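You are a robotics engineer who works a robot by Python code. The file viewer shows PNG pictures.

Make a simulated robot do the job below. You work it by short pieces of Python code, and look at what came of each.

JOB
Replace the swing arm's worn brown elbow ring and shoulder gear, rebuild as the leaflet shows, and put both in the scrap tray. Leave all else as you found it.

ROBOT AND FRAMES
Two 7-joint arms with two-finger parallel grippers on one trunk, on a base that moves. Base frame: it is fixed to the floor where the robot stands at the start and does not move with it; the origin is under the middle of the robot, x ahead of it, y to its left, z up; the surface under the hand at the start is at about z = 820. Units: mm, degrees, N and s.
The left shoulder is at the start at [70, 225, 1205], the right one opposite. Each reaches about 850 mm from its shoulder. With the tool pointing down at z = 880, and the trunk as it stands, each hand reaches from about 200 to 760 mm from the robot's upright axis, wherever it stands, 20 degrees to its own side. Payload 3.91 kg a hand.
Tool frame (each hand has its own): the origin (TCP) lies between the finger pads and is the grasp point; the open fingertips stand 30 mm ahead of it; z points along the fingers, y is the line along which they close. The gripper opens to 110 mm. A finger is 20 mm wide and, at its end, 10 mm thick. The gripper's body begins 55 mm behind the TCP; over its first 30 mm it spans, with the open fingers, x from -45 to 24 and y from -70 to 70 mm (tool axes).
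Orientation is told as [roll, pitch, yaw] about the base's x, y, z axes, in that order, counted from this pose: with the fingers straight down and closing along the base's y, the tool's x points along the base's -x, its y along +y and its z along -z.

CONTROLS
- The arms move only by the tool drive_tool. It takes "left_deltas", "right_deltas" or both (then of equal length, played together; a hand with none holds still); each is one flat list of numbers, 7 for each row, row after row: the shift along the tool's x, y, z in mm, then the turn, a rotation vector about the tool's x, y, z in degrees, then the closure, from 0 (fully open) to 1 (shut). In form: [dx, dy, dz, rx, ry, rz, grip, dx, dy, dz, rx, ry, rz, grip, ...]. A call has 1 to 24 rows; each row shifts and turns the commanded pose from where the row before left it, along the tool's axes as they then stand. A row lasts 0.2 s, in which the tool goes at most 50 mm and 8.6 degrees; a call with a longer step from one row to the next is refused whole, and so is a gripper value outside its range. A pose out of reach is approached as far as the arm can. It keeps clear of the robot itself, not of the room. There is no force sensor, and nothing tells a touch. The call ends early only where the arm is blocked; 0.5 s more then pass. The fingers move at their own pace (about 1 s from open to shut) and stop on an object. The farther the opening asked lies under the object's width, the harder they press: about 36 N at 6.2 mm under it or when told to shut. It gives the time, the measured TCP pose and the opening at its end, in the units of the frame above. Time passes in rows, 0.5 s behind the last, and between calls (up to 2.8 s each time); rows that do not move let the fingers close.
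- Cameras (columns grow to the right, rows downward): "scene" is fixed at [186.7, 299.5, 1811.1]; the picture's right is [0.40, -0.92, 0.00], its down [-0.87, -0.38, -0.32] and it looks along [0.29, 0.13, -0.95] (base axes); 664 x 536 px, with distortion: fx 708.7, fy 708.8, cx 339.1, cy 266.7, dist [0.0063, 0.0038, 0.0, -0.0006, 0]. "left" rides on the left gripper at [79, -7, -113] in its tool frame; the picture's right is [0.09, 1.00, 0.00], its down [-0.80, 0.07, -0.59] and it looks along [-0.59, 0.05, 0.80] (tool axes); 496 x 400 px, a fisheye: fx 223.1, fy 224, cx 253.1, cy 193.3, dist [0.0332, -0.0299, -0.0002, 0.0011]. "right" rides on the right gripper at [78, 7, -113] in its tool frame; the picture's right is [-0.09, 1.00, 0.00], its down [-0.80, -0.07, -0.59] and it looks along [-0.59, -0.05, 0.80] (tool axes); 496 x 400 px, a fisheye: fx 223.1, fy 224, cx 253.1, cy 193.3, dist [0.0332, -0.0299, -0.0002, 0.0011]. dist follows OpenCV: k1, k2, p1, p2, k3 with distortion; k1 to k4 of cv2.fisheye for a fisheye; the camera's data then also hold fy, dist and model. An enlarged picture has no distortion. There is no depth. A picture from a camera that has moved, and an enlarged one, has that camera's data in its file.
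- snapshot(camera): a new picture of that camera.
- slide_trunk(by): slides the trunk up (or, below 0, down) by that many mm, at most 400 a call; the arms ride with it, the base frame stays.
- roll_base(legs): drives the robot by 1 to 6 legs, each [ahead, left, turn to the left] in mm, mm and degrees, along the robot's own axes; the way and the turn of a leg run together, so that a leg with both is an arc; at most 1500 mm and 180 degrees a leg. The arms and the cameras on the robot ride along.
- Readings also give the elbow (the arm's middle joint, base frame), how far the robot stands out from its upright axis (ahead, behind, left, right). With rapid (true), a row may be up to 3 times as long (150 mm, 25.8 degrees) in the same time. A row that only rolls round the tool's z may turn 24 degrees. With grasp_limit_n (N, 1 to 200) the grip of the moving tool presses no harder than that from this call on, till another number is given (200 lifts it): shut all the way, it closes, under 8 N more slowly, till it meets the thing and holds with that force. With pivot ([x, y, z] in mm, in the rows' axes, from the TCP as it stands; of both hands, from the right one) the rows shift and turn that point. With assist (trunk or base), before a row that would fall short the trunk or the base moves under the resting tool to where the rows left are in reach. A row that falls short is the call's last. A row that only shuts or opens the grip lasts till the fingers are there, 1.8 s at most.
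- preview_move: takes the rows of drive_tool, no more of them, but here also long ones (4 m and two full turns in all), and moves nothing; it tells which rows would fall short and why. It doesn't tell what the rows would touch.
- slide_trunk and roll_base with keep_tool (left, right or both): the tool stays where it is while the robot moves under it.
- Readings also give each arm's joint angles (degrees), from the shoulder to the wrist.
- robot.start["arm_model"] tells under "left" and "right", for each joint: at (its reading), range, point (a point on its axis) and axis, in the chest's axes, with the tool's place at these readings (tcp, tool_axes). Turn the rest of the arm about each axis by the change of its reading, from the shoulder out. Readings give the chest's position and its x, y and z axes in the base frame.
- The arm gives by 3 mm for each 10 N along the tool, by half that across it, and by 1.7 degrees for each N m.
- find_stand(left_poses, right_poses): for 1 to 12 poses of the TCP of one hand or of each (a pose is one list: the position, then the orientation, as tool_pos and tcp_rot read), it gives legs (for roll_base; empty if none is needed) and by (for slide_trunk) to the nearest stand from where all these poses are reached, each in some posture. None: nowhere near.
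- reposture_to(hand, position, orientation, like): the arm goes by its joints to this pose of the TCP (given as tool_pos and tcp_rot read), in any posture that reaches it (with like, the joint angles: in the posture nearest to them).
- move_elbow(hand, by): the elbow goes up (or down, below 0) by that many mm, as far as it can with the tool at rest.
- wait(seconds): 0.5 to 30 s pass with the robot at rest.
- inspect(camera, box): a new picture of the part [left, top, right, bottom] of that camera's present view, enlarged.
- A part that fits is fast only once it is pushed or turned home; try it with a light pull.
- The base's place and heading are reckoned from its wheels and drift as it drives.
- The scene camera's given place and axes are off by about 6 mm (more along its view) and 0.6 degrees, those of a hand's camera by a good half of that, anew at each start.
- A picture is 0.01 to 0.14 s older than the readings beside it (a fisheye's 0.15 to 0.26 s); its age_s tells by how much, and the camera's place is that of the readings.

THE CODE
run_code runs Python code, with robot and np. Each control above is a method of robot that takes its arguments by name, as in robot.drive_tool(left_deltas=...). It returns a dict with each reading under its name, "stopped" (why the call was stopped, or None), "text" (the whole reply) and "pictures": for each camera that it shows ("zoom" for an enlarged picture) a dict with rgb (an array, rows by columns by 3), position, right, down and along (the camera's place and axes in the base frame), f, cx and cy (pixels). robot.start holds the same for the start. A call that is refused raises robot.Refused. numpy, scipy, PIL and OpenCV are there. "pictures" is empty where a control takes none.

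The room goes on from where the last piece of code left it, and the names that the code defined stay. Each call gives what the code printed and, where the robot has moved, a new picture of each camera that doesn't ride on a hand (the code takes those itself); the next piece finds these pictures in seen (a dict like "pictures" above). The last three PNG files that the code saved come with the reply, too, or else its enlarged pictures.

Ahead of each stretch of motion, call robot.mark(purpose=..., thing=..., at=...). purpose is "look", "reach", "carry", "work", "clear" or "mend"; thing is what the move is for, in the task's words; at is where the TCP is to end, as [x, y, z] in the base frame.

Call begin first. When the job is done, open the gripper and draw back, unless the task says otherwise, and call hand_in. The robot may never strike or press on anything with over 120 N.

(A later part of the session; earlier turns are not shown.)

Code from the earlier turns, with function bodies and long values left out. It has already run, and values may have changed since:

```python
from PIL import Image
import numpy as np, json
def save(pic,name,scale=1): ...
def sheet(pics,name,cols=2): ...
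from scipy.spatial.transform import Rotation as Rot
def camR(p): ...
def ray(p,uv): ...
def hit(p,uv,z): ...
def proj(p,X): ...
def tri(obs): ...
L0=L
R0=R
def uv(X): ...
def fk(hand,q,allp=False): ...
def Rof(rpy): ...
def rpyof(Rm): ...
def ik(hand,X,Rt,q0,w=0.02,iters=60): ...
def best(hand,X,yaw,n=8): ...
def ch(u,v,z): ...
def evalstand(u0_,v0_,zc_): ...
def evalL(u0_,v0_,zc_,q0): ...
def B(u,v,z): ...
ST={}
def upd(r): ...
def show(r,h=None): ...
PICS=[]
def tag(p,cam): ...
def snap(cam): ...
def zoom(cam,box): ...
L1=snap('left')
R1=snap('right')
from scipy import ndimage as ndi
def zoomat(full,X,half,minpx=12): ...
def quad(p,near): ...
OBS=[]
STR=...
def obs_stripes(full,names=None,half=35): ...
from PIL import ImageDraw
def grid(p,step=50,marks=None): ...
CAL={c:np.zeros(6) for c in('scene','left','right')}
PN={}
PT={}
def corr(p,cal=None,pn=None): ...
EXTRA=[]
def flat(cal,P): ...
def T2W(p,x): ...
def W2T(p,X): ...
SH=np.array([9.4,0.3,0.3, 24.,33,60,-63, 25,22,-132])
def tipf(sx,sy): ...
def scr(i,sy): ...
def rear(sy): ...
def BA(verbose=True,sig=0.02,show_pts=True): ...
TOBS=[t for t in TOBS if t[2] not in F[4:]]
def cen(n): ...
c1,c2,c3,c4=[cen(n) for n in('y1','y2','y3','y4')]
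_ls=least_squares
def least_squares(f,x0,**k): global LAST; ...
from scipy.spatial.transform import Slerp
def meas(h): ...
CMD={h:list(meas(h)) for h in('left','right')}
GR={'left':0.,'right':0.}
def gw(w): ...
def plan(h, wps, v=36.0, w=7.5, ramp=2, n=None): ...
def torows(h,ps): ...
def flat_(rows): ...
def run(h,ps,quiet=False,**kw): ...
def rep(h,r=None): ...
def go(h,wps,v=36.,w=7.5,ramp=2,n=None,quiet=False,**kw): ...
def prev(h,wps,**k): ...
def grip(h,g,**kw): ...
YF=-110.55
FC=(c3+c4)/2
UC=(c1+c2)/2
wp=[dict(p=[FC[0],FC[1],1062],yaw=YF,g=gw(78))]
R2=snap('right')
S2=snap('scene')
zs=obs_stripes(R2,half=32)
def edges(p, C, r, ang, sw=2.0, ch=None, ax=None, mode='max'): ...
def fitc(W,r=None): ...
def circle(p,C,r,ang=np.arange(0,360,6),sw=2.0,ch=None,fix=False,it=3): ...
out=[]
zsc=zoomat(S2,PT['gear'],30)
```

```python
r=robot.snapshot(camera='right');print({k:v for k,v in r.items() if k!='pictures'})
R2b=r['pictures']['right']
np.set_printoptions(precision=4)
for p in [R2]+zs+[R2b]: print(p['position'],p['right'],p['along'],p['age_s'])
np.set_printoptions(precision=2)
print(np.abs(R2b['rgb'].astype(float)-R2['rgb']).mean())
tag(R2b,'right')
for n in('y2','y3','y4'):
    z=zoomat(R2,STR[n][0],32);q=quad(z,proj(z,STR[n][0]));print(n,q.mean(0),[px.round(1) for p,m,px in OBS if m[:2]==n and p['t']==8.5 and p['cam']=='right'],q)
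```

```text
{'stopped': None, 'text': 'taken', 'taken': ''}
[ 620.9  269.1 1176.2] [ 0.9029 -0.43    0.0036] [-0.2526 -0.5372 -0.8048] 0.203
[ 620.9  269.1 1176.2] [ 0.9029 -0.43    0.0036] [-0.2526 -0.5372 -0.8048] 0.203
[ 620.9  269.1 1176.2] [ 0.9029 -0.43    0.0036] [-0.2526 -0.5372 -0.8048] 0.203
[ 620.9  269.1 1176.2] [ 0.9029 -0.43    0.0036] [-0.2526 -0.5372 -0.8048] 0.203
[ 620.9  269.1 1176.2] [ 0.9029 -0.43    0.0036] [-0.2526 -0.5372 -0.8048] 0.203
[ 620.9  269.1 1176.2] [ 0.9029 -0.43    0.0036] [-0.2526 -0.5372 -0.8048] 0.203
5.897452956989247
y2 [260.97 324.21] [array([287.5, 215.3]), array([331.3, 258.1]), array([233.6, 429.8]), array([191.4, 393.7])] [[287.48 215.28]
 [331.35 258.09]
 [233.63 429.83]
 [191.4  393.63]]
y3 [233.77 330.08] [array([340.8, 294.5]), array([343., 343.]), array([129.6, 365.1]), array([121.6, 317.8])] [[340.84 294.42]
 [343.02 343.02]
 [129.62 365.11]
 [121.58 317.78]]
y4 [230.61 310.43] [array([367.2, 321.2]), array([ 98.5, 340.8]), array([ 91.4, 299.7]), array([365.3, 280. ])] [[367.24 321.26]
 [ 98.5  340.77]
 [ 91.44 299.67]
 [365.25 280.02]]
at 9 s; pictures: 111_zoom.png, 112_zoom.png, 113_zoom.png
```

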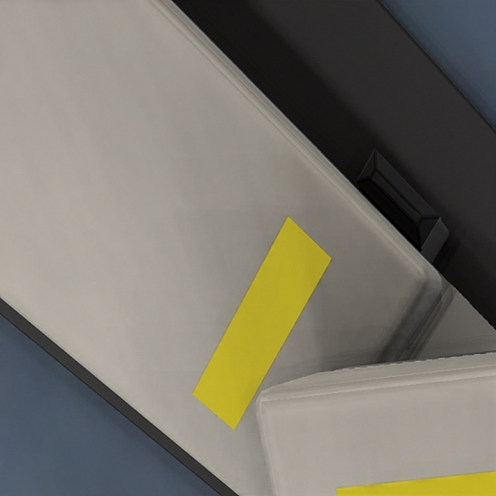

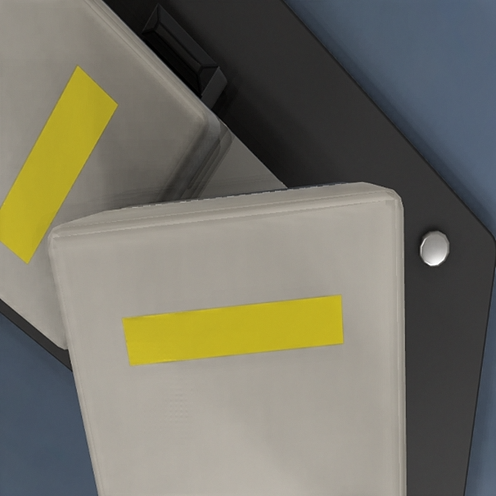

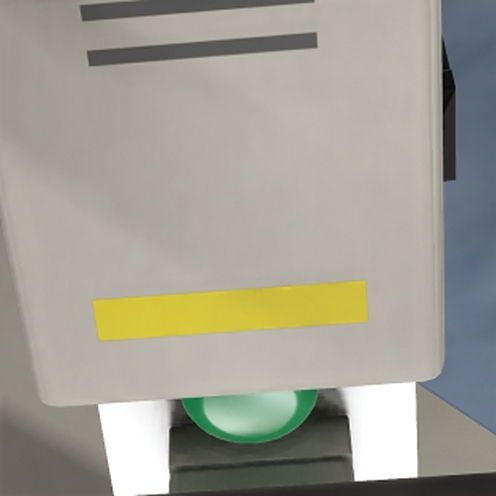

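```python
for p,h in((R0,'right'),(L0,'left')):
    p['tp']=np.array(robot.start[h+'_tool_pos']);p['tr']=np.array(robot.start[h+'_tcp_rot'])
L2=snap('left')
np.set_printoptions(precision=4)
for n,p in(('R0',R0),('R1',R1),('R2',R2),('L0',L0),('L1',L1),('L2',L2)):
    print(n,W2T(p,p['position']).round(2),(camR(p)@Rof(p['tr']))[[0,2]].ravel(),p['position'],p['tp'])
np.set_printoptions(precision=2)
print(ST['chest position'],ST['chest axes'],ST['robot x, y, heading'])
```

```text
R0 [  77.7    4.8 -113.4] [-0.0874  0.9961  0.0017 -0.5904 -0.0531  0.8053] [ 357.5   91.9 1189.7] [ 435.2   87.1 1076.3]
R1 [  78.8     7.11 -114.14] [-0.0899  0.996   0.0019 -0.5918 -0.0549  0.8042] [ 484.1  356.6 1239.5] [ 559.   380.9 1125.1]
R2 [  77.97    7.53 -113.06] [-0.0866  0.9963  0.0016 -0.5916 -0.0527  0.8045] [ 620.9  269.1 1176.2] [ 587.1  198.5 1063.1]
L0 [  79.22   -6.52 -112.51] [ 0.0859  0.9963  0.0019 -0.5929  0.0496  0.8037] [ 221.8  407.2 1222.6] [ 300.6  413.8 1109.8]
L1 [  79.6    -6.7  -113.16] [ 0.0897  0.996   0.0013 -0.5926  0.0523  0.8038] [ 235.7  591.6 1271.8] [ 305.9  628.4 1158.2]
L2 [  78.67   -6.82 -112.71] [ 0.0894  0.996   0.0018 -0.5929  0.0518  0.8035] [ 234.4  590.8 1273.1] [ 303.8  627.6 1160.1]
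[191.8, 130.4, 1253.9] [[0.9192, 0.3938, -0.0028], [-0.3938, 0.9192, -0.0012], [0.0021, 0.0022, 1.0]] [193.2, 129.5, 23.3]
at 9 s; pictures: none, as the robot has not moved
```

```python
r=robot.wait(seconds=0.5);print(r['text']);upd(r)
R3=snap('right');L3=snap('left')
np.set_printoptions(precision=4)
for n,p in(('R3',R3),('L3',L3)):
    print(n,W2T(p,p['position']).round(2),(camR(p)@Rof(p['tr']))[[0,2]].ravel(),p['position'],p['tp'])
np.set_printoptions(precision=2)
def fkw(h,S=None):
    S=S or ST;x,Rm=fk(h,S[h+'_joint angles']);A=np.array(S['chest axes']).T
    return np.array(S['chest position'])+A@x,rpyof(A@Rm)
for h in('left','right'): print(h,fkw(h),fkw(h,robot.start))
z=zoomat(R2,STR['y3'][0],32);print(quad(z,proj(z,STR['y3'][0])))
```

```text
t: 9.0
left_tool_pos: [303.8, 627.7, 1160.1]
left_tcp_rot: [-0.1, 0.2, 23.1]
left_grip_width: 110.2
left_joint angles: [25.0, 133.3, -13.7, 127.6, -76.5, 40.5, 117.5]
left_elbow: [14.4, 542.3, 1446.1]
right_tool_pos: [587.2, 198.6, 1063.1]
right_tcp_rot: [0.3, -0.1, -110.5]
right_grip_width: 78.4
right_joint angles: [124.6, 30.1, -112.9, 120.7, -71.0, 22.9, -47.9]
right_elbow: [602.4, -83.5, 1402.4]
trunk travel left (down, up): [-750.0, 190.0]
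robot x, y, heading: [193.2, 129.5, 23.3]
stands out: [475.0, 265.0, 526.0, 430.0]
chest position: [191.8, 130.5, 1253.9]
chest axes: [[0.9192, 0.3938, -0.0028], [-0.3938, 0.9192, -0.0012], [0.0021, 0.0022, 1.0]]
R3 [  77.83    7.4  -113.1 ] [-0.0862  0.9963  0.0016 -0.5904 -0.0524  0.8054] [ 620.9  269.3 1176.1] [ 587.2  198.6 1063.1]
L3 [  78.58   -6.86 -112.61] [ 0.0895  0.996   0.0018 -0.5929  0.0519  0.8035] [ 234.5  590.9 1273. ] [ 303.8  627.7 1160.1]
left (array([ 300.19,  623.37, 1161.23]), array([-0.07,  0.05, 23.17])) (array([ 297.24,  412.19, 1112.09]), array([ 0.04, -0.11,  0.1 ]))
right (array([ 582.75,  194.24, 1063.42]), array([   0.19,    0.13, -110.45])) (array([ 432.2,   83.4, 1077.3]), array([-0.02, -0.16, -0.01]))
[[343.73 280.45]
 [345.86 329.73]
 [131.44 351.88]
 [123.37 304.04]]
at 9 s; pictures: scene, 118_zoom.png
```

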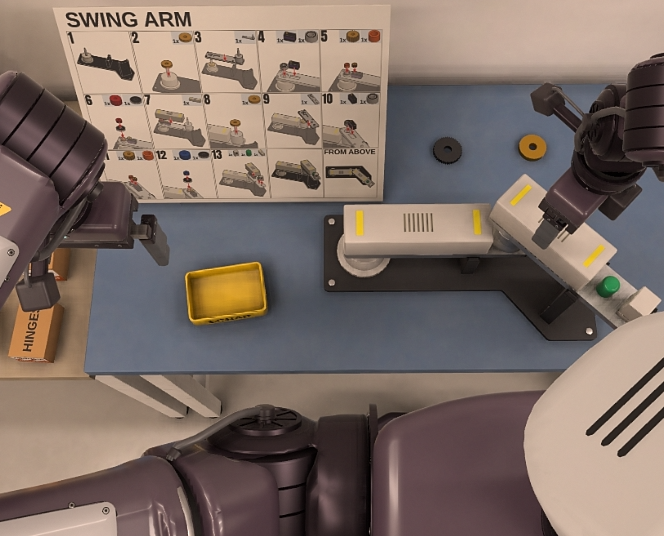

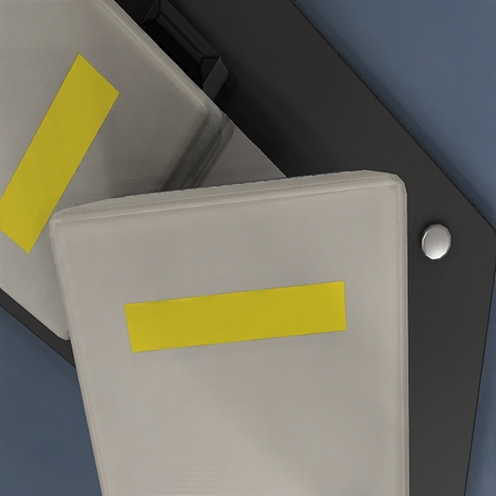

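```python
def orth(M): u_,_,vt=np.linalg.svd(M);return u_@vt
MG={}
for h,ps in(('right',[R2,R3]),('left',[L2,L3])):
    MG[h]=(np.mean([W2T(p,p['position']) for p in ps],0),orth(np.mean([camR(p)@Rof(p['tr']) for p in ps],0)))
def retag(p):
    if p['cam']!='scene':
        t,M=MG[p['cam']];Rt=orth(camR(p)).T@M;p['tr']=rpyof(Rt);p['tp']=np.array(p['position'])-Rt@t
for p in PICS: retag(p)
_tag0=tag
def tag(p,cam):
    _tag0(p,cam);retag(p);return p
LOOSE={3.6:8,8.5:8}
import inspect as _i
TOBS=[t for t in TOBS if t[0]['cam']!='scene']
OBS=[o for o in OBS if not(o[0]['cam']=='right' and o[0]['t']==8.5)]
S3=snap('scene')
zs=obs_stripes(R3,half=32);zl=obs_stripes(L3,['y1','y2','y3'],half=32)
zq={}
for full,n in((R3,'ring'),(L3,'ring'),(L3,'gear'),(L3,'sFL'),(L3,'sBL'),(L3,'sEnd'),(L3,'leafR'),(L3,'leafL')):
    zq[full['cam'],n]=zoomat(full,PT[n],28)
sheet([grid(v) for v in zq.values()],'a.png',4)
sheet([grid(zs[0]),grid(zs[2])],'b.png',2)
zr1=zoomat(S3,T2W(R3,[23,0,-50]),55);zl1=zoomat(S3,T2W(L3,[23,-20,-50]),45);zb=zoom('scene',[560,150,664,234])
sheet([grid(zr1),grid(zl1),grid(zb)],'c.png',3)
```

```text
right y1 [-191.14  642.55  939.4 ] [35.86  9.36 35.87  9.44]
right y2 [-32.36 645.62 939.36] [36.02  9.71 36.01  9.75]
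right y3 [  11.72  655.96 1003.93] [36.38  7.15 36.38  7.11]
right y4 [  97.2   573.93 1004.21] [ 7.14 36.49  7.22 36.49]
left y1 [-191.35  642.46  939.4 ] [34.69  9.45 34.76  9.4 ]
left y2 [-37.05 645.05 939.36] [34.72  9.4  34.77  9.26]
left y3 [   5.34  655.26 1003.93] [34.54  6.68 34.55  6.64]
at 9 s; pictures: a.png, b.png, c.png
```

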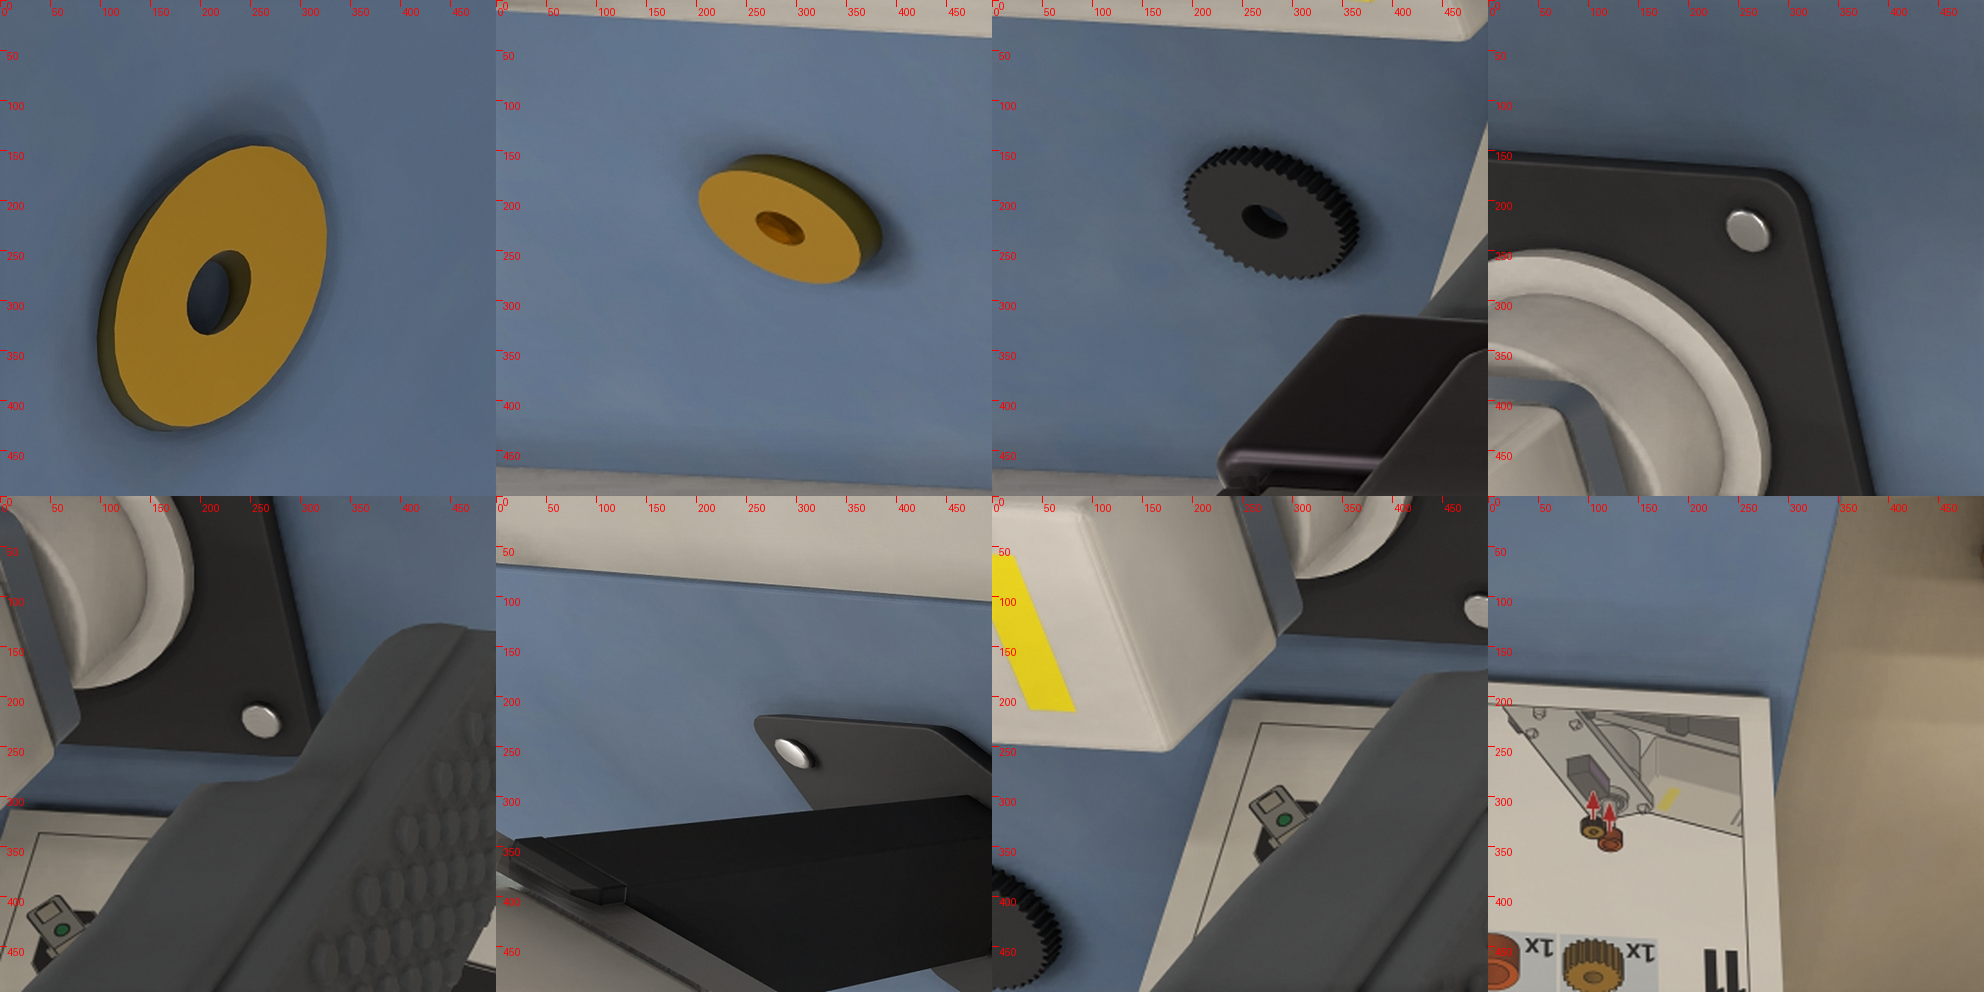

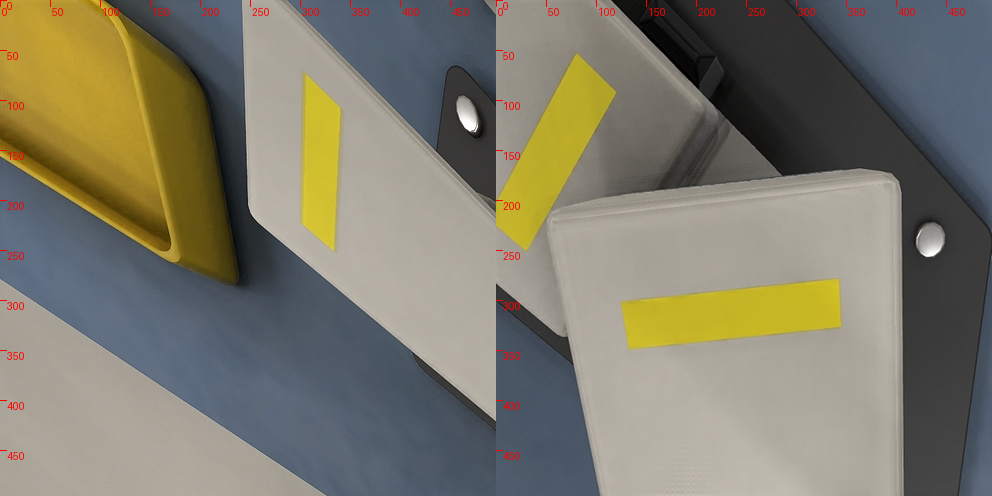

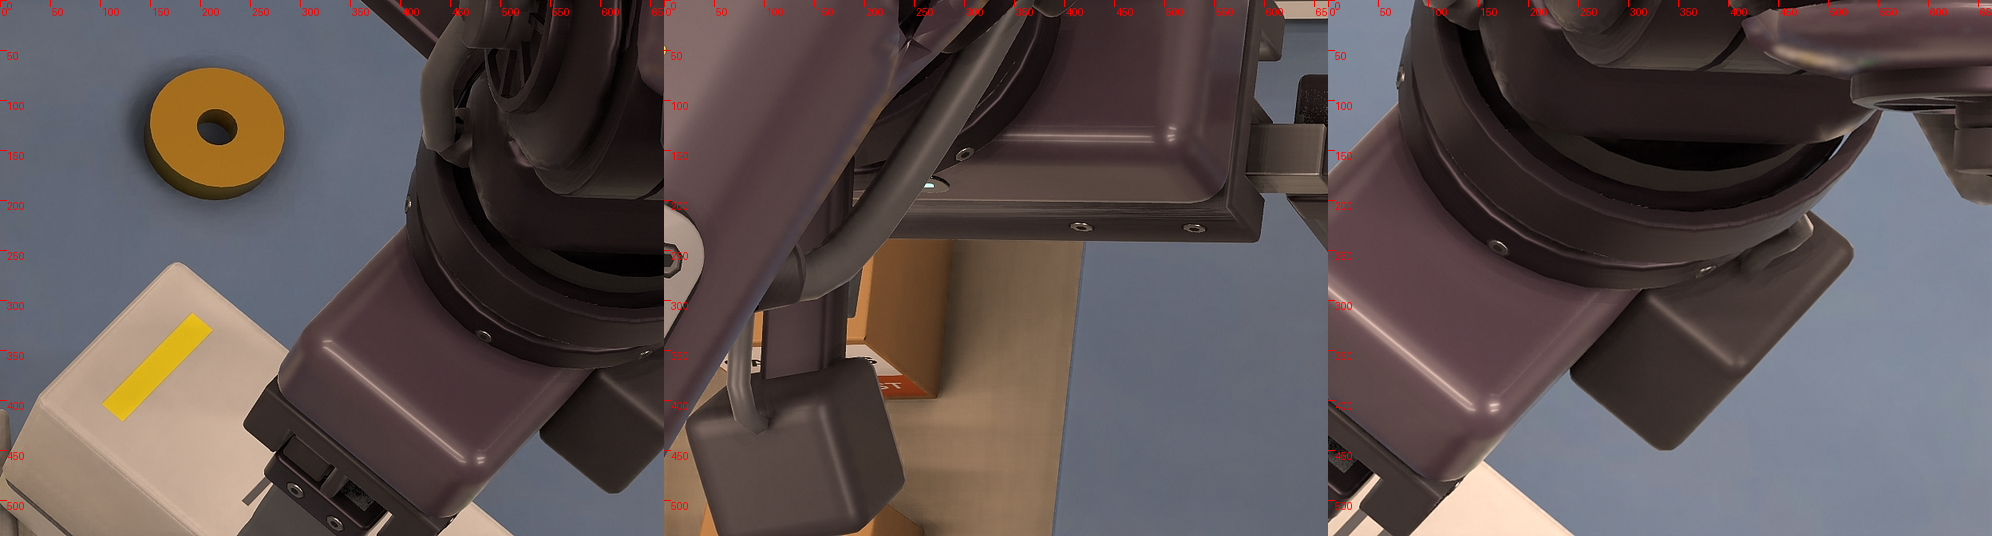

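```python
man={('right','ring'):(219,292.5),('left','ring'):(283.5,228),('left','gear'):(272.5,221.5),('left','sFL'):(260,231.5),('left','sBL'):(260,226),('left','sEnd'):(294.5,257),('left','leafR'):(269,227),('left','leafL'):(251,222)}
for k,px in man.items(): OBS.append((zq[k],k[1],np.array(px,float)))
OBS.append((zs[0],'sBL',np.array([467.5,113])))
TOBS+=[(zl1,L3,scr(0,-1),(417,227),.2),(zl1,L3,scr(1,-1),(531,228.5),.2)]
SH=SH[:7].copy()
def BA(verbose=True,sig=0.02,show_pts=True):
    from collections import Counter
    cnt=Counter(n for n,_ in set((n,(p['cam'],p['t'] if p['cam']!='scene' else 0)) for p,n,_ in OBS))
    obs=[o for o in OBS if cnt[o[1]]>=2];names=sorted(set(o[1] for o in obs))
    keys=sorted(set((p['cam'],p['t']) for p,_,_ in obs if p['cam']!='scene'))
    cams=['scene','left','right'];ns=len(SH)
    for n in names:
        if n not in PT: PT[n]=tri([(corr(p),px) for p,m,px in obs if m==n])[0]
    x0=np.r_[np.concatenate([CAL[c] for c in cams]),np.concatenate([PN.get(k,np.zeros(6)) for k in keys]),np.concatenate([PT[n] for n in names]),SH]
    groups={}
    for p,n,px in obs:
        g=groups.setdefault((p['cam'],p['t'] if p['cam']!='scene' else 0),[p,[],[]])
        g[1].append(names.index(n));g[2].append(np.linalg.solve(camR(p).T,ray(p,px)[0]))
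    tg=[(p,own,f,np.linalg.solve(camR(p).T,ray(p,px)[0]),sg,Rof(own['tr'])) for p,own,f,px,sg in TOBS]
    def un(x):
        cal={c:x[6*i:6*i+6] for i,c in enumerate(cams)};pn={k:x[18+6*i:24+6*i] for i,k in enumerate(keys)}
        return cal,pn,x[18+6*len(keys):-ns].reshape(-1,3),x[-ns:]
    def res(x,det=False):
        cal,pn,P,sh=un(x);r=[];D={};Z=np.zeros(6)
        for k,(p,idx,d) in groups.items():
            q=corr(p,cal[k[0]],pn.get(k,Z));c=(P[idx]-q['position'])@camR(q).T;n=np.linalg.norm(c,axis=1)[:,None]
            d=np.array(d);e=c/n-d/np.linalg.norm(d,axis=1)[:,None]
            r.append((np.degrees(e)/(sig*0.5 if k[0]=='scene' else sig*2)).ravel());D[k]=[(names[i],round(float(v),2)) for i,v in zip(idx,np.linalg.norm(e*n,axis=1))]
        cache={};te=[]
        for p,own,f,d,sg,Ro in tg:
            ck=(p['cam'],p['t'])
            if ck not in cache: q=corr(p,cal[p['cam']],Z);cache[ck]=(q['position'],camR(q))
            o,Rc=cache[ck];w=Ro@f(sh)
            if p['cam']=='scene':
                n6=pn.get((own['cam'],own['t']),Z);w=w+np.cross(np.radians(n6[3:]),w)+n6[:3]
            c=Rc@(own['tp']+w-o);n=np.linalg.norm(c);e=c-n*d/np.linalg.norm(d);r.append(e/sg);te.append(np.linalg.norm(e))
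        if det: return D,np.array(te)
        r.append(cal['scene']/[10,10,10,.7,.7,.7])
        for c in cams[1:]: r.append(cal[c]/[2.5,2.5,2.5,.3,.3,.3])
        for k in keys: r.append(pn[k]/[.5,.5,.5,.12,.12,.12]/LOOSE.get(k[1],1))
        r.append((sh[:4]-[9.5,.3,.3,23.5])/[.6,.4,.4,1])
        Pd=dict(zip(names,P))
        for f in EXTRA: r.append(np.atleast_1d(f(cal,Pd)))
        return np.concatenate(r)
    s=least_squares(res,x0,loss='soft_l1',f_scale=2.0,max_nfev=40)
    cal,pn,P,sh=un(s.x);CAL.update(cal);PN.update(pn);PT.update(dict(zip(names,P)));SH[:]=sh
    cov=np.linalg.pinv(s.jac.T@s.jac);sd=np.sqrt(np.diag(cov))
    if verbose:
        for i,c in enumerate(cams): print(c,CAL[c],'+-',sd[6*i:6*i+6])
        D,te=res(s.x,True);print('shape',SH,'toolres',te)
        for k,v in D.items(): print(k,'pn',PN.get(k),'rms',np.sqrt(np.mean([a[1]**2 for a in v])).round(2),'worst',sorted(v,key=lambda a:-a[1])[:3])
        if show_pts:
          for i,n in enumerate(names):
            if n[-2:] not in('+-','-+','--'): print(n,uv(PT[n]),sd[18+6*len(keys)+3*i:][:3])
PN.pop(('right',8.5))
BA()
c1,c2,c3,c4=[cen(n) for n in('y1','y2','y3','y4')];FC=(c3+c4)/2;UC=(c1+c2)/2
print(FC,UC,np.degrees(np.arctan2(*(c2-c1)[1::-1])),np.degrees(np.arctan2(*(c4-c3)[1::-1])))
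```

```text
scene [-7.62 -0.17 -5.26 -0.2  -0.44 -0.29] +- [1.32 1.3  1.31 0.09 0.08 0.08]
left [-0.49  1.83 -3.48 -0.29 -0.11  0.18] +- [0.16 0.37 0.81 0.1  0.07 0.05]
right [ 1.73 -2.3   3.14  0.05 -0.27  0.28] +- [0.18 0.36 0.81 0.1  0.08 0.05]
shape [  9.56   0.42   0.29  22.77  25.2   45.94 -63.2 ] toolres [0.1  0.09 0.05 0.02 0.08 0.13 0.08 0.13 0.04 0.01 0.01 0.02 0.03 0.02 0.   0.06 0.09 0.09]
('scene', 0) pn None rms 0.04 worst [('sFL', 0.06), ('y1-+', 0.05), ('y3-+', 0.05)]
('right', 3.6) pn [-2.49 -2.6   0.2   0.11 -0.15  0.03] rms 0.06 worst [('gear', 0.14), ('y4-+', 0.08), ('y1++', 0.07)]
('left', 3.6) pn [-1.85 -1.92  1.63  0.15 -0.14  0.01] rms 0.07 worst [('leafR', 0.13), ('sFL', 0.12), ('y3+-', 0.1)]
('right', 9.0) pn [-0.02  0.03 -0.02  0.07  0.05 -0.02] rms 0.05 worst [('sBL', 0.12), ('y1-+', 0.11), ('y1--', 0.07)]
('left', 9.0) pn [ 0.1   0.03 -0.02  0.   -0.07  0.04] rms 0.1 worst [('sEnd', 0.2), ('sFL', 0.15), ('sBL', 0.14)]
gear [-47.04 816.08 826.25] [0.98 0.69 1.52]
leafL [-560.71  727.04  829.61] [1.   1.16 1.83]
leafR [-158.9   732.12  829.9 ] [0.77 0.56 1.38]
ring [ 85.52 820.86 827.22] [1.03 0.83 1.55]
sBL [-226.77  693.53  828.78] [0.68 0.53 1.21]
sEnd [141.9  526.96 828.78] [0.73 0.85 1.22]
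sFL [-225.56  597.36  828.77] [0.61 0.49 1.21]
y1++ [-182.71  663.29  940.21] [0.52 0.46 1.04]
y2++ [-26.54 665.27 940.14] [0.53 0.55 1.05]
y3++ [  27.11  667.88 1005.34] [0.5  0.59 1.  ]
y4++ [ 109.42  587.79 1005.39] [0.54 0.7  0.99]
[ 587.13  198.94 1005.38] [548.4  359.51 940.17] -65.60907456462877 -110.56506909395183
at 9 s; pictures: none, as the robot has not moved
```

```python
def sync(h): CMD[h]=list(meas(h))
def settle(h=None,t=0.5):
    r=robot.wait(seconds=t);upd(r)
    if h: rep(h,r)
sync('right');sync('left')
robot.mark(purpose='reach',thing='forearm cover',at=[587,199,1003])
go('right',[dict(p=[FC[0],FC[1],1003],yaw=YF)],v=22)
grip('right',1.0)
settle('right')
R4=snap('right');FCgrip=meas('right');FCcmd=[CMD['right'][0].copy(),CMD['right'][1].copy()]
zFC=[zoomat(R4,STR[n][0],36) for n in('y3','y4')]
robot.mark(purpose='work',thing='pull off the forearm cover',at=[587,199,1018])
go('right',[dict(p=CMD['right'][0]+[0,0,15])],v=4,ramp=1)
settle('right')
R5=snap('right');save(R5,'a.png',2)
S=snap('scene');save(zoom('scene',[470,160,650,320]),'b.png',1.5)
```

```text
right t 10.5 stop None pos [ 587.8  199.7 1003.6] uvz [  53.04  618.53 1003.6 ] rpy [-0.2, 0.2, -110.9] w 78.4 meas-cmd [0.67 0.76 0.6 ] [ 0.26  0.12 -0.35] q [117.6, 28.5, -117.8, 119.8, -65.9, 14.1, -47.4]
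right t 11.7 stop None pos [ 587.7  200.1 1004.1] uvz [  52.63  618.59 1004.1 ] rpy [0.1, 0.2, -110.8] w 55.5 meas-cmd [0.57 1.16 1.1 ] [ 0.15 -0.16 -0.25] q [117.7, 28.3, -117.7, 119.7, -66.0, 14.1, -47.3]
right t 12.2 stop None pos [ 587.7  200.1 1004.1] uvz [  52.63  618.59 1004.1 ] rpy [0.1, 0.2, -110.8] w 55.5 meas-cmd [0.57 1.16 1.1 ] [ 0.15 -0.16 -0.25] q [117.7, 28.3, -117.7, 119.7, -66.0, 14.1, -47.3]
right t 13.7 stop None pos [ 587.2  199.5 1018.6] uvz [  52.98  617.9  1018.6 ] rpy [0.1, 0.1, -110.8] w 55.5 meas-cmd [0.07 0.56 0.6 ] [ 0.06 -0.13 -0.25] q [119.3, 28.9, -116.4, 120.2, -67.4, 16.2, -47.2]
right t 14.2 stop None pos [ 587.2  199.5 1018.3] uvz [  52.98  617.9  1018.3 ] rpy [0.1, 0.1, -110.8] w 55.5 meas-cmd [0.07 0.56 0.3 ] [ 0.06 -0.13 -0.25] q [119.3, 28.9, -116.4, 120.2, -67.4, 16.2, -47.2]
at 14 s; pictures: scene, a.png, b.png
```

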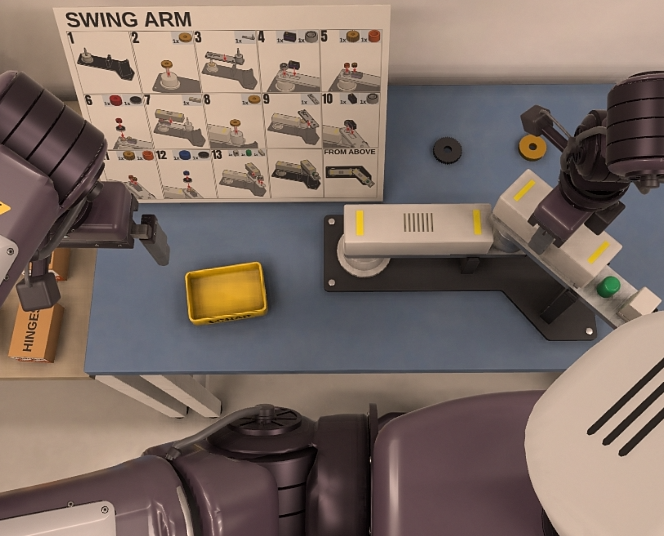

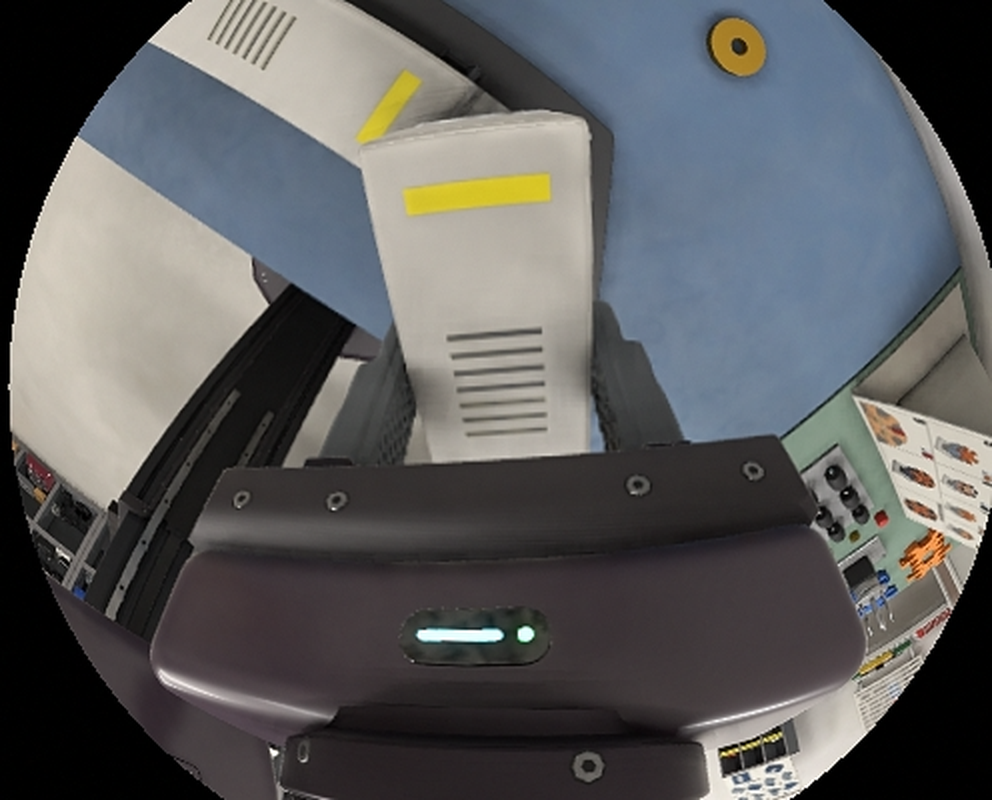

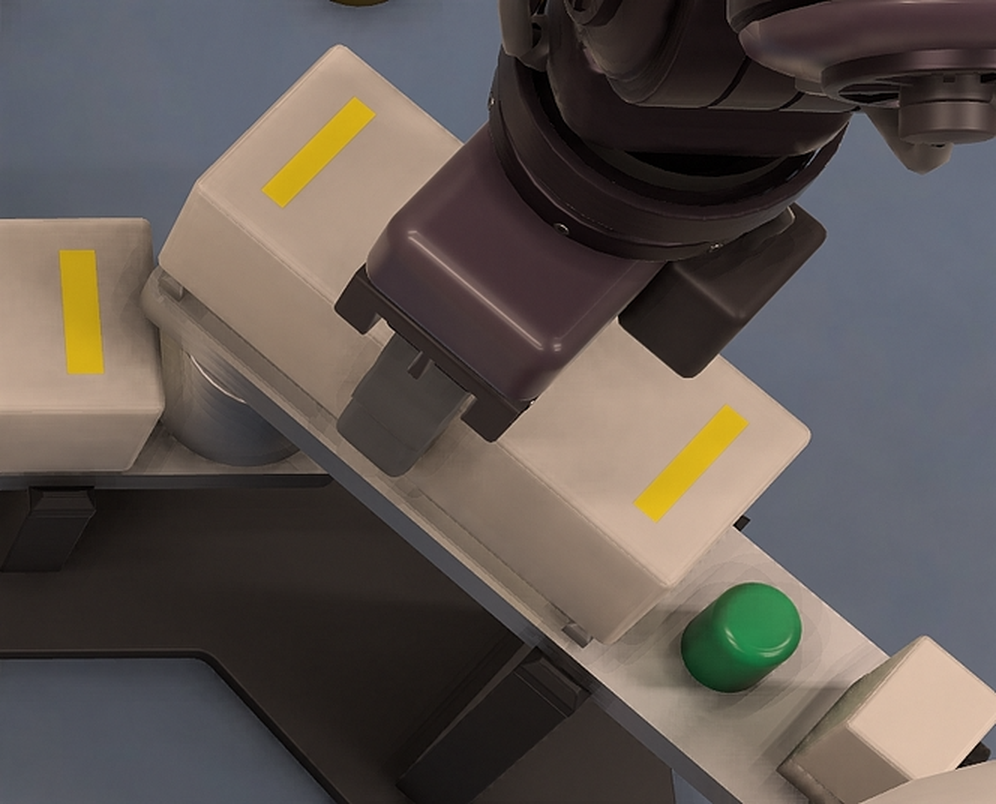

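```python
YF=-110.57;YU=-65.6
AF=np.array([np.cos(np.radians(YF)),np.sin(np.radians(YF)),0]);NF=np.array([-AF[1],AF[0],0])
AU=np.array([np.cos(np.radians(YU)),np.sin(np.radians(YU)),0]);NU=np.array([-AU[1],AU[0],0])
FC0=FC.copy();UC0=UC.copy()
def Fw(a,n,z): return np.array([FC0[0],FC0[1],z])+a*AF+n*NF
def Fl(X): d=np.asarray(X)-FC0;return np.array([d@AF,d@NF,np.asarray(X)[...,2]]).T
def Uw(a,n,z): return np.array([UC0[0],UC0[1],z])+a*AU+n*NU
def Ul(X): d=np.asarray(X)-UC0;return np.array([d@AU,d@NU,np.asarray(X)[...,2]]).T
def hitp(p,px,o,n):
    q=corr(p);d=ray(q,px);r=q['position']+d*(((np.array(o)-q['position'])@n)/(d@n))[:,None];return r[0] if len(r)==1 else r
L4=snap('left')
za=zoomat(L4,Fw(-60,-20,975),45);zb_=zoomat(L4,Fw(60,-28,960),45)
S=snap('scene');zc_=zoomat(S,Fw(-65,-25,970),35);zd=zoomat(S,Fw(68,-25,970),35)
def big(p,k=2,marks=None,gamma=1):
    im=Image.fromarray((255*(p['rgb']/255.)**gamma).astype(np.uint8));im=im.resize((int(im.width*k),int(im.height*k)),Image.LANCZOS);d=ImageDraw.Draw(im)
    for x in range(0,int(im.width/k),50): d.line([(x*k,0),(x*k,8)],fill=(255,0,0));d.text((x*k+2,8),str(x),fill=(255,0,0))
    for y in range(0,int(im.height/k),50): d.line([(0,y*k),(8,y*k)],fill=(255,0,0));d.text((9,y*k),str(y),fill=(255,0,0))
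    if marks is not None:
        for m in (np.asarray(marks).reshape(-1,2)+.5)*k-.5:
            if np.all(np.isfinite(m)) and np.abs(m).max()<1e4: d.ellipse([m[0]-1,m[1]-1,m[0]+1,m[1]+1],fill=(0,255,0))
    return {'rgb':np.array(im)}
sheet([big(za),big(zb_)],'a.png');sheet([grid(zc_),grid(zd)],'b.png')
```

```text
at 14 s; pictures: a.png, b.png
```

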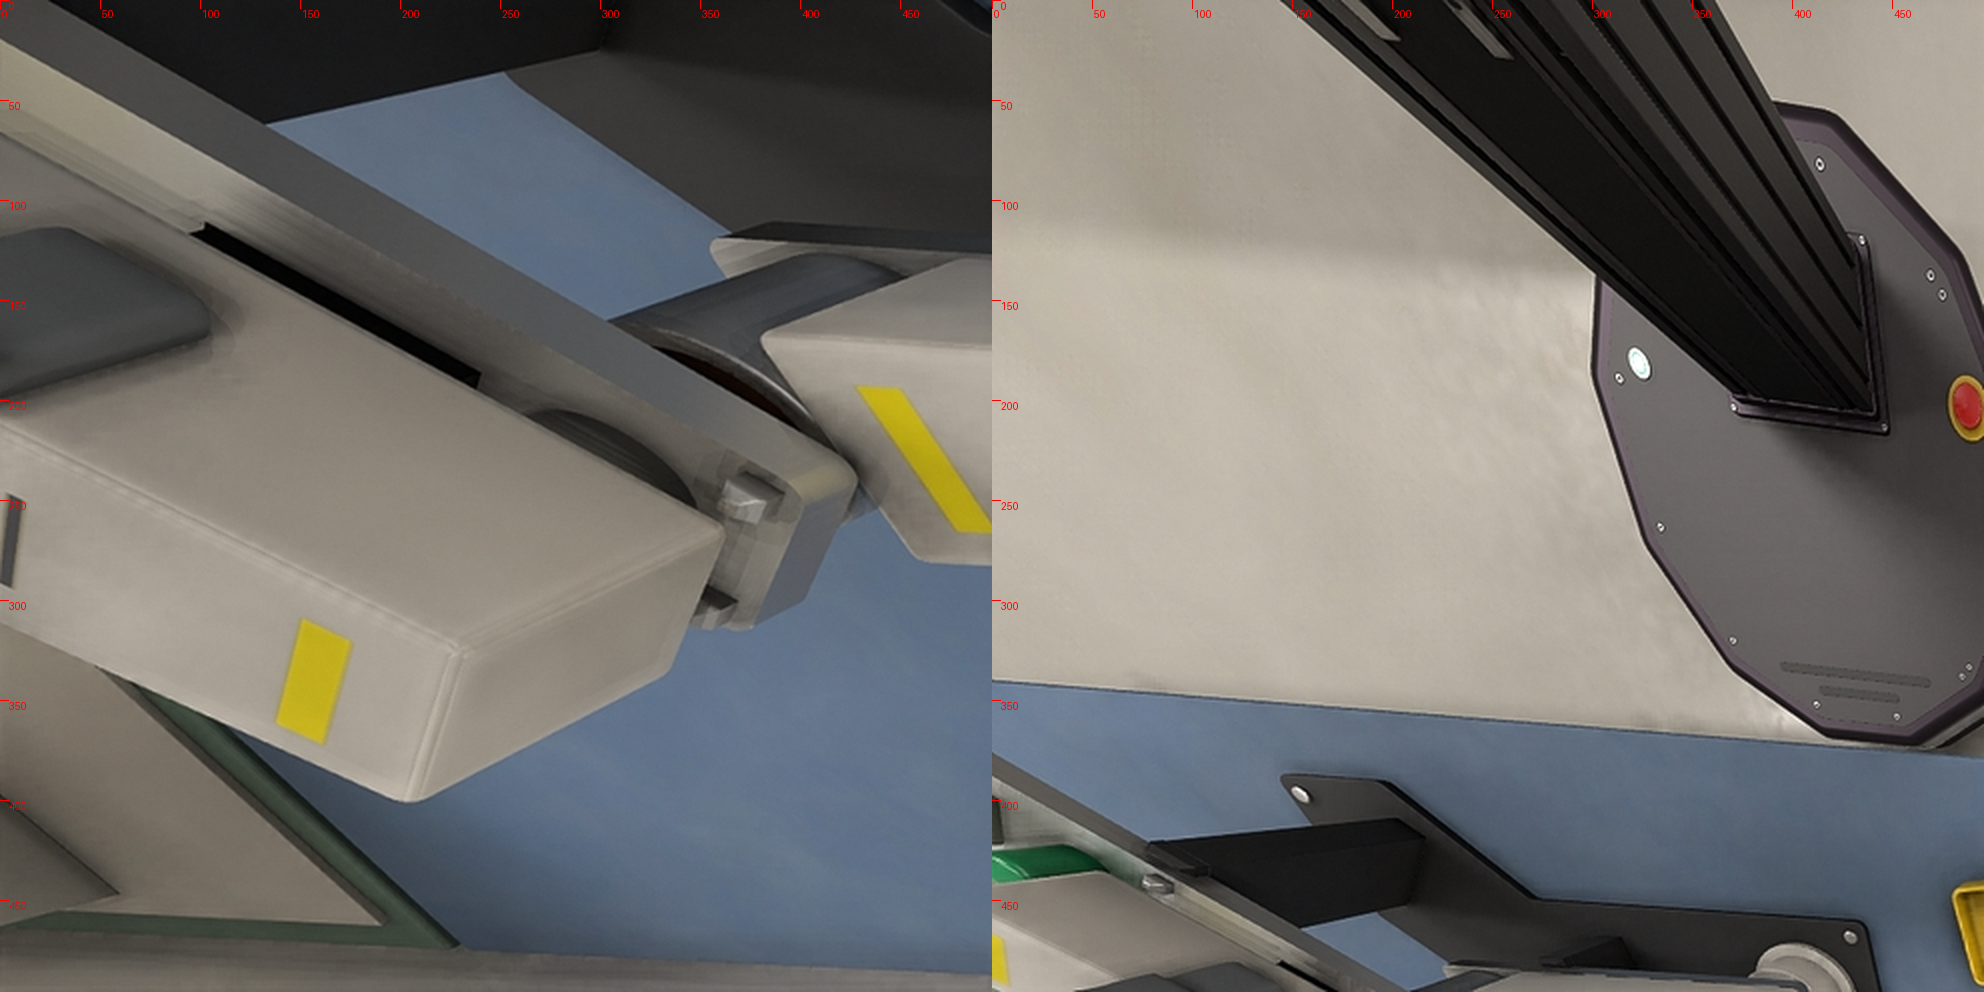

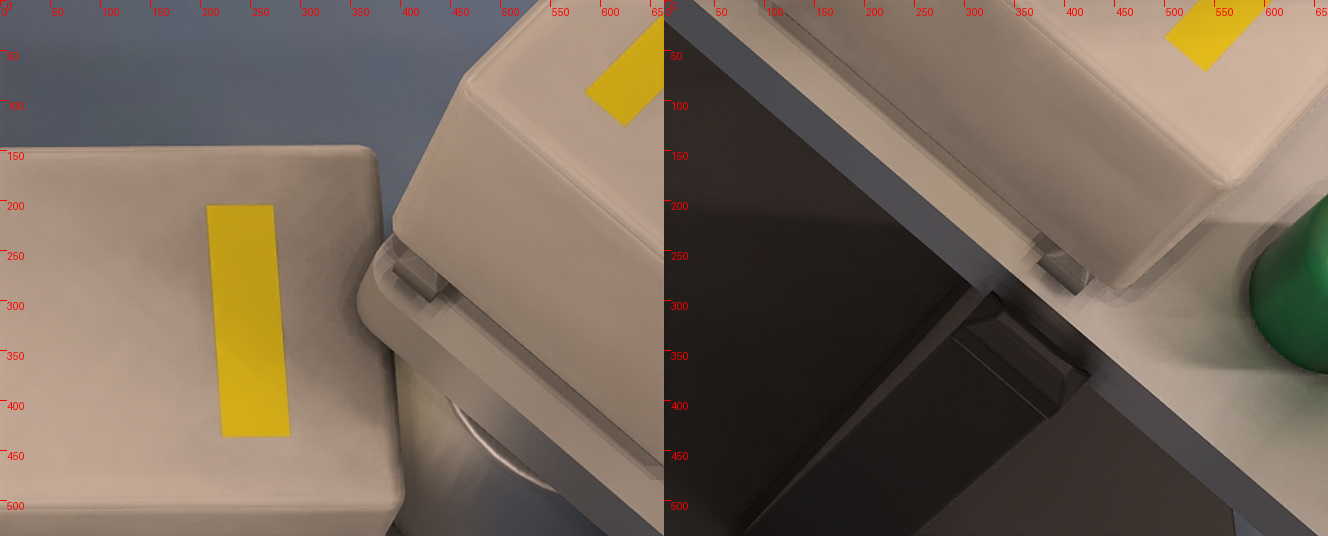

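```python
def edge2(obs,loc,ax):
    A=[];b=[]
    for p,pxs in obs:
        q=corr(p)
        for px in pxs:
            o=loc(q['position'])[1:];d=loc(q['position']+ray(q,px)[0])[1:]-o;nn=np.array([-d[1],d[0]])/np.linalg.norm(d);A.append(nn);b.append(nn@o)
    A=np.array(A);b=np.array(b);x=np.linalg.lstsq(A,b,rcond=None)[0];return x,A@x-b
print('plate top',edge2([(za,[(0,27.5),(392,238)]),(zd,[(26,0),(652,535)])],Fl,AF))
print('plate bot',edge2([(za,[(23,0),(304,160)]),(zd,[(0,24),(579,535)])],Fl,AF))
print('cover bot',edge2([(za,[(0,66),(95,117),(355,257)]),(zd,[(106,15),(436,283)]),(zc_,[(397,231),(660,465)])],Fl,AF))
print('finger tip',Fl(hitp(za,(105,160),Fw(0,-37,0),NF)))
for pt in [(425,238),(400,252)]: print(Fl(hitp(za,pt,Fw(0,-27,0),NF)))
q=quad(za,np.array([157,340]));q2=quad(zc_,np.array([640,60]));print(q,q2)
print('ring/gear thickness'); 
zr=zq['left','ring'];C,r,e,px=circle(zr,PT['ring'],21,sw=1.5,ch=[-1,0,1],ang=np.arange(-100,80,6));print(uv(C),r,e)
for th in (7,8,9,10,11):
    px,st=edges(zr,PT['ring']-[0,0,th],21,np.arange(110,170,6),sw=2.5,ch=[0,0,1]);W=hit(corr(zr),px,PT['ring'][2]-th);print(th,np.median(np.linalg.norm(W[:,:2]-PT['ring'][:2],axis=1)))
```

```text
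plate top (array([-28.89, 956.41]), array([-1.46,  1.48, -0.  , -0.01]))
plate bot (array([-29.51, 943.68]), array([-0.24,  0.24, -0.79,  0.78]))
cover bot (array([-27.43, 970.24]), array([-0.33, -0.11,  0.45,  1.39,  0.01, -1.22, -0.19]))
finger tip [-11.59 -37.   990.01]
[-72.8  -27.   945.14]
[-73.67 -27.   957.18]
[[150.54 308.63]
 [175.6  320.62]
 [161.15 371.93]
 [137.21 361.06]] None
ring/gear thickness
[ 85.41 820.87 827.22] 20.916091633440917 0.050415081073161616
7 23.437498220612394
8 22.365171381475463
9 21.06551721231304
10 19.76766115010991
11 18.562499056946777
at 14 s; pictures: none, as the robot has not moved
```

```python
PK={'fcover':B(315,740,866.5)}
p0=CMD['right'][0].copy();pk=PK['fcover']
robot.mark(purpose='carry',thing='forearm cover',at=pk.round().tolist())
wp=[dict(p=[p0[0],p0[1],1085],r=22,v=20),dict(p=[pk[0]-25,pk[1]+25,1060],r=90),dict(p=[pk[0],pk[1],930],r=30),dict(p=[pk[0],pk[1],876],v=22),dict(p=pk,v=5)]
prev('right',wp)
go('right',wp)
settle('right')
R6=snap('right');save(R6,'a.png',2)
```

```text
20 rows: every row is in reach
right t 18.3 stop None pos [803.7   8.2 867.2] uvz [315.09 739.4  867.2 ] rpy [0.1, 0.2, -110.8] w 55.5 meas-cmd [-0.51 -0.33  0.7 ] [ 0.15 -0.16 -0.25] q [97.2, 50.1, -125.4, 82.1, -60.6, 8.5, -103.1]
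right t 18.8 stop None pos [803.8   8.2 867.2] uvz [315.13 739.49 867.2 ] rpy [0.1, 0.3, -110.8] w 55.5 meas-cmd [-0.41 -0.33  0.7 ] [ 0.25 -0.2  -0.25] q [97.2, 50.2, -125.4, 82.1, -60.6, 8.5, -103.2]
at 19 s; pictures: scene, a.png
```

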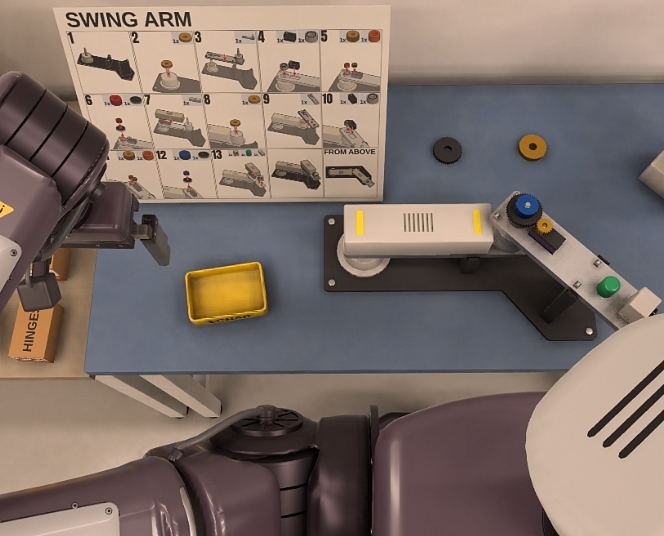

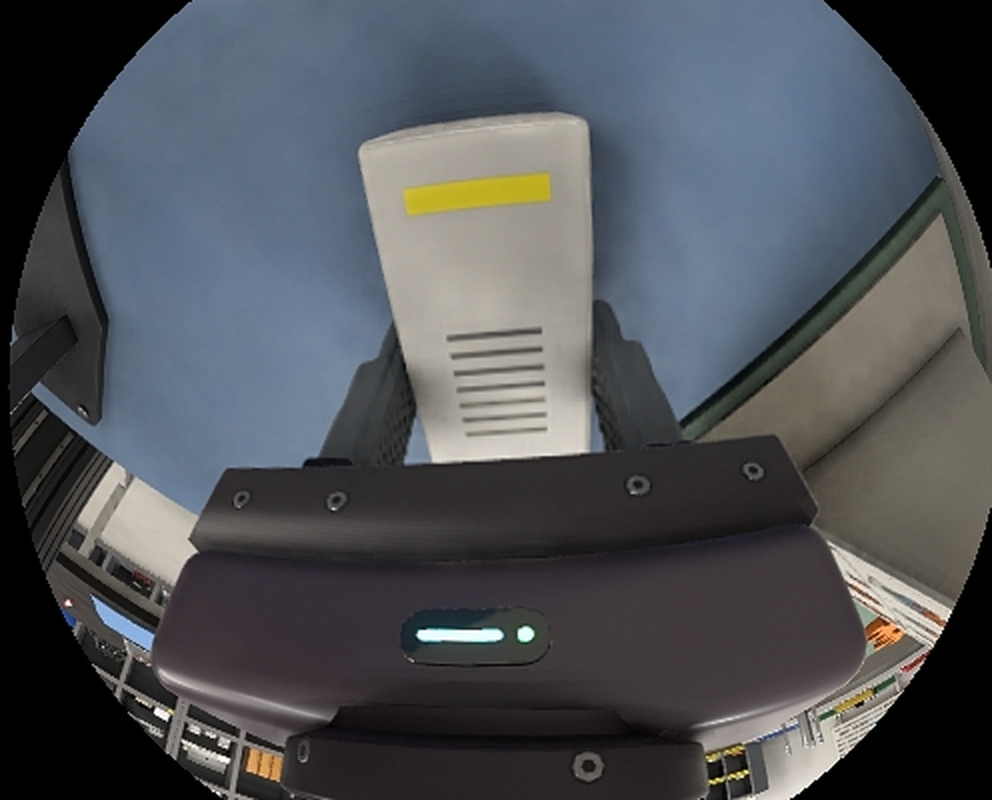

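```python
def stripe_tool(full,xt,zt,half=30):
    z=zoomat(full,T2W(full,[xt,0,zt]),half);q=quad(z,proj(corr(z),T2W(z,[xt,0,zt])))
    return z,q
def camT(p):
    q=corr(p,pn=np.zeros(6));Rt=Rof(p['tr']);o=dict(q);o['position']=(q['position']-p['tp'])@Rt
    o['right'],o['down'],o['along']=camR(q)@Rt;return o
def pose_stripe(z,q,dims=(35.2,6.95),zt=-1.3):
    c=camT(z);L=lambda W:np.sort(np.linalg.norm(W-np.roll(W,1,0),axis=1))[2:].mean()
    W=hit(c,q,zt);k=dims[0]/L(W);W=c['position']+(W-c['position'])*k
    e=W-np.roll(W,1,0);e=e[np.argsort(np.linalg.norm(e,axis=1))[2:]];e=e*np.sign(e[:,1:2])
    return W.mean(0),np.degrees(np.arctan2(e[:,0].sum(),e[:,1].sum()))
print([np.linalg.norm(PT['y3'+a+'+']-PT['y3'+a+'-']) for a in '+-'],[np.linalg.norm(PT['y1'+a+'+']-PT['y1'+a+'-']) for a in '+-'])
q0=quad(zFC[0],proj(corr(zFC[0]),c3));print('seated',pose_stripe(zFC[0],q0),hit(camT(zFC[0]),q0,-1.3).mean(0))
z,q=stripe_tool(R6,57,-1.3);print('held',pose_stripe(z,q),hit(camT(z),q,-1.3).mean(0))
robot.mark(purpose='clear',thing='forearm cover',at=(pk+[0,0,70]).round().tolist())
PK['fcover_cmd']=[CMD['right'][0].copy(),CMD['right'][1].copy()];PK['fcover_meas']=meas('right')
grip('right',gw(74));settle('right')
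R7=snap('right');z,q=stripe_tool(R7,57,-1.3);print('let go',pose_stripe(z,q),hit(camT(z),q,-1.3).mean(0))
S=snap('scene');L5=snap('left')
ze=zoomat(S,Fw(-45,0,985),42);ze2=zoomat(S,Fw(40,0,960),70);ze3=zoomat(L5,Fw(-45,0,980),35)
save(big(ze,2,gamma=.7),'a.png');save(big(ze2,2,gamma=.7),'b.png');save(big(ze3,2,gamma=.7),'c.png')
```

```text
[np.float64(35.273899302038494), np.float64(35.275606480806935)] [np.float64(35.27618038807908), np.float64(35.28808242587148)]
seated (array([56.15, -0.22, -1.47]), np.float64(0.1465998092992095)) [56.12 -0.24 -1.3 ]
held (array([56.17, -0.21, -1.52]), np.float64(0.16114856624121085)) [56.12 -0.23 -1.3 ]
right t 20.4 stop None pos [802.8   9.5 865.2] uvz [313.54 739.1  865.2 ] rpy [0.1, 0.2, -110.8] w 73.5 meas-cmd [-1.41  0.97 -1.3 ] [ 0.15 -0.16 -0.25] q [97.0, 50.0, -125.3, 82.1, -60.5, 8.3, -103.0]
right t 20.9 stop None pos [802.8   9.1 865.4] uvz [313.91 738.94 865.4 ] rpy [0.1, 0.2, -110.8] w 73.5 meas-cmd [-1.41  0.57 -1.1 ] [ 0.15 -0.16 -0.25] q [97.0, 50.0, -125.3, 82.2, -60.5, 8.3, -103.0]
let go (array([55.83,  0.49, -3.72]), np.float64(0.15788116094032023)) [55.33  0.29 -1.3 ]
at 21 s; pictures: scene, a.png, b.png, c.png
```

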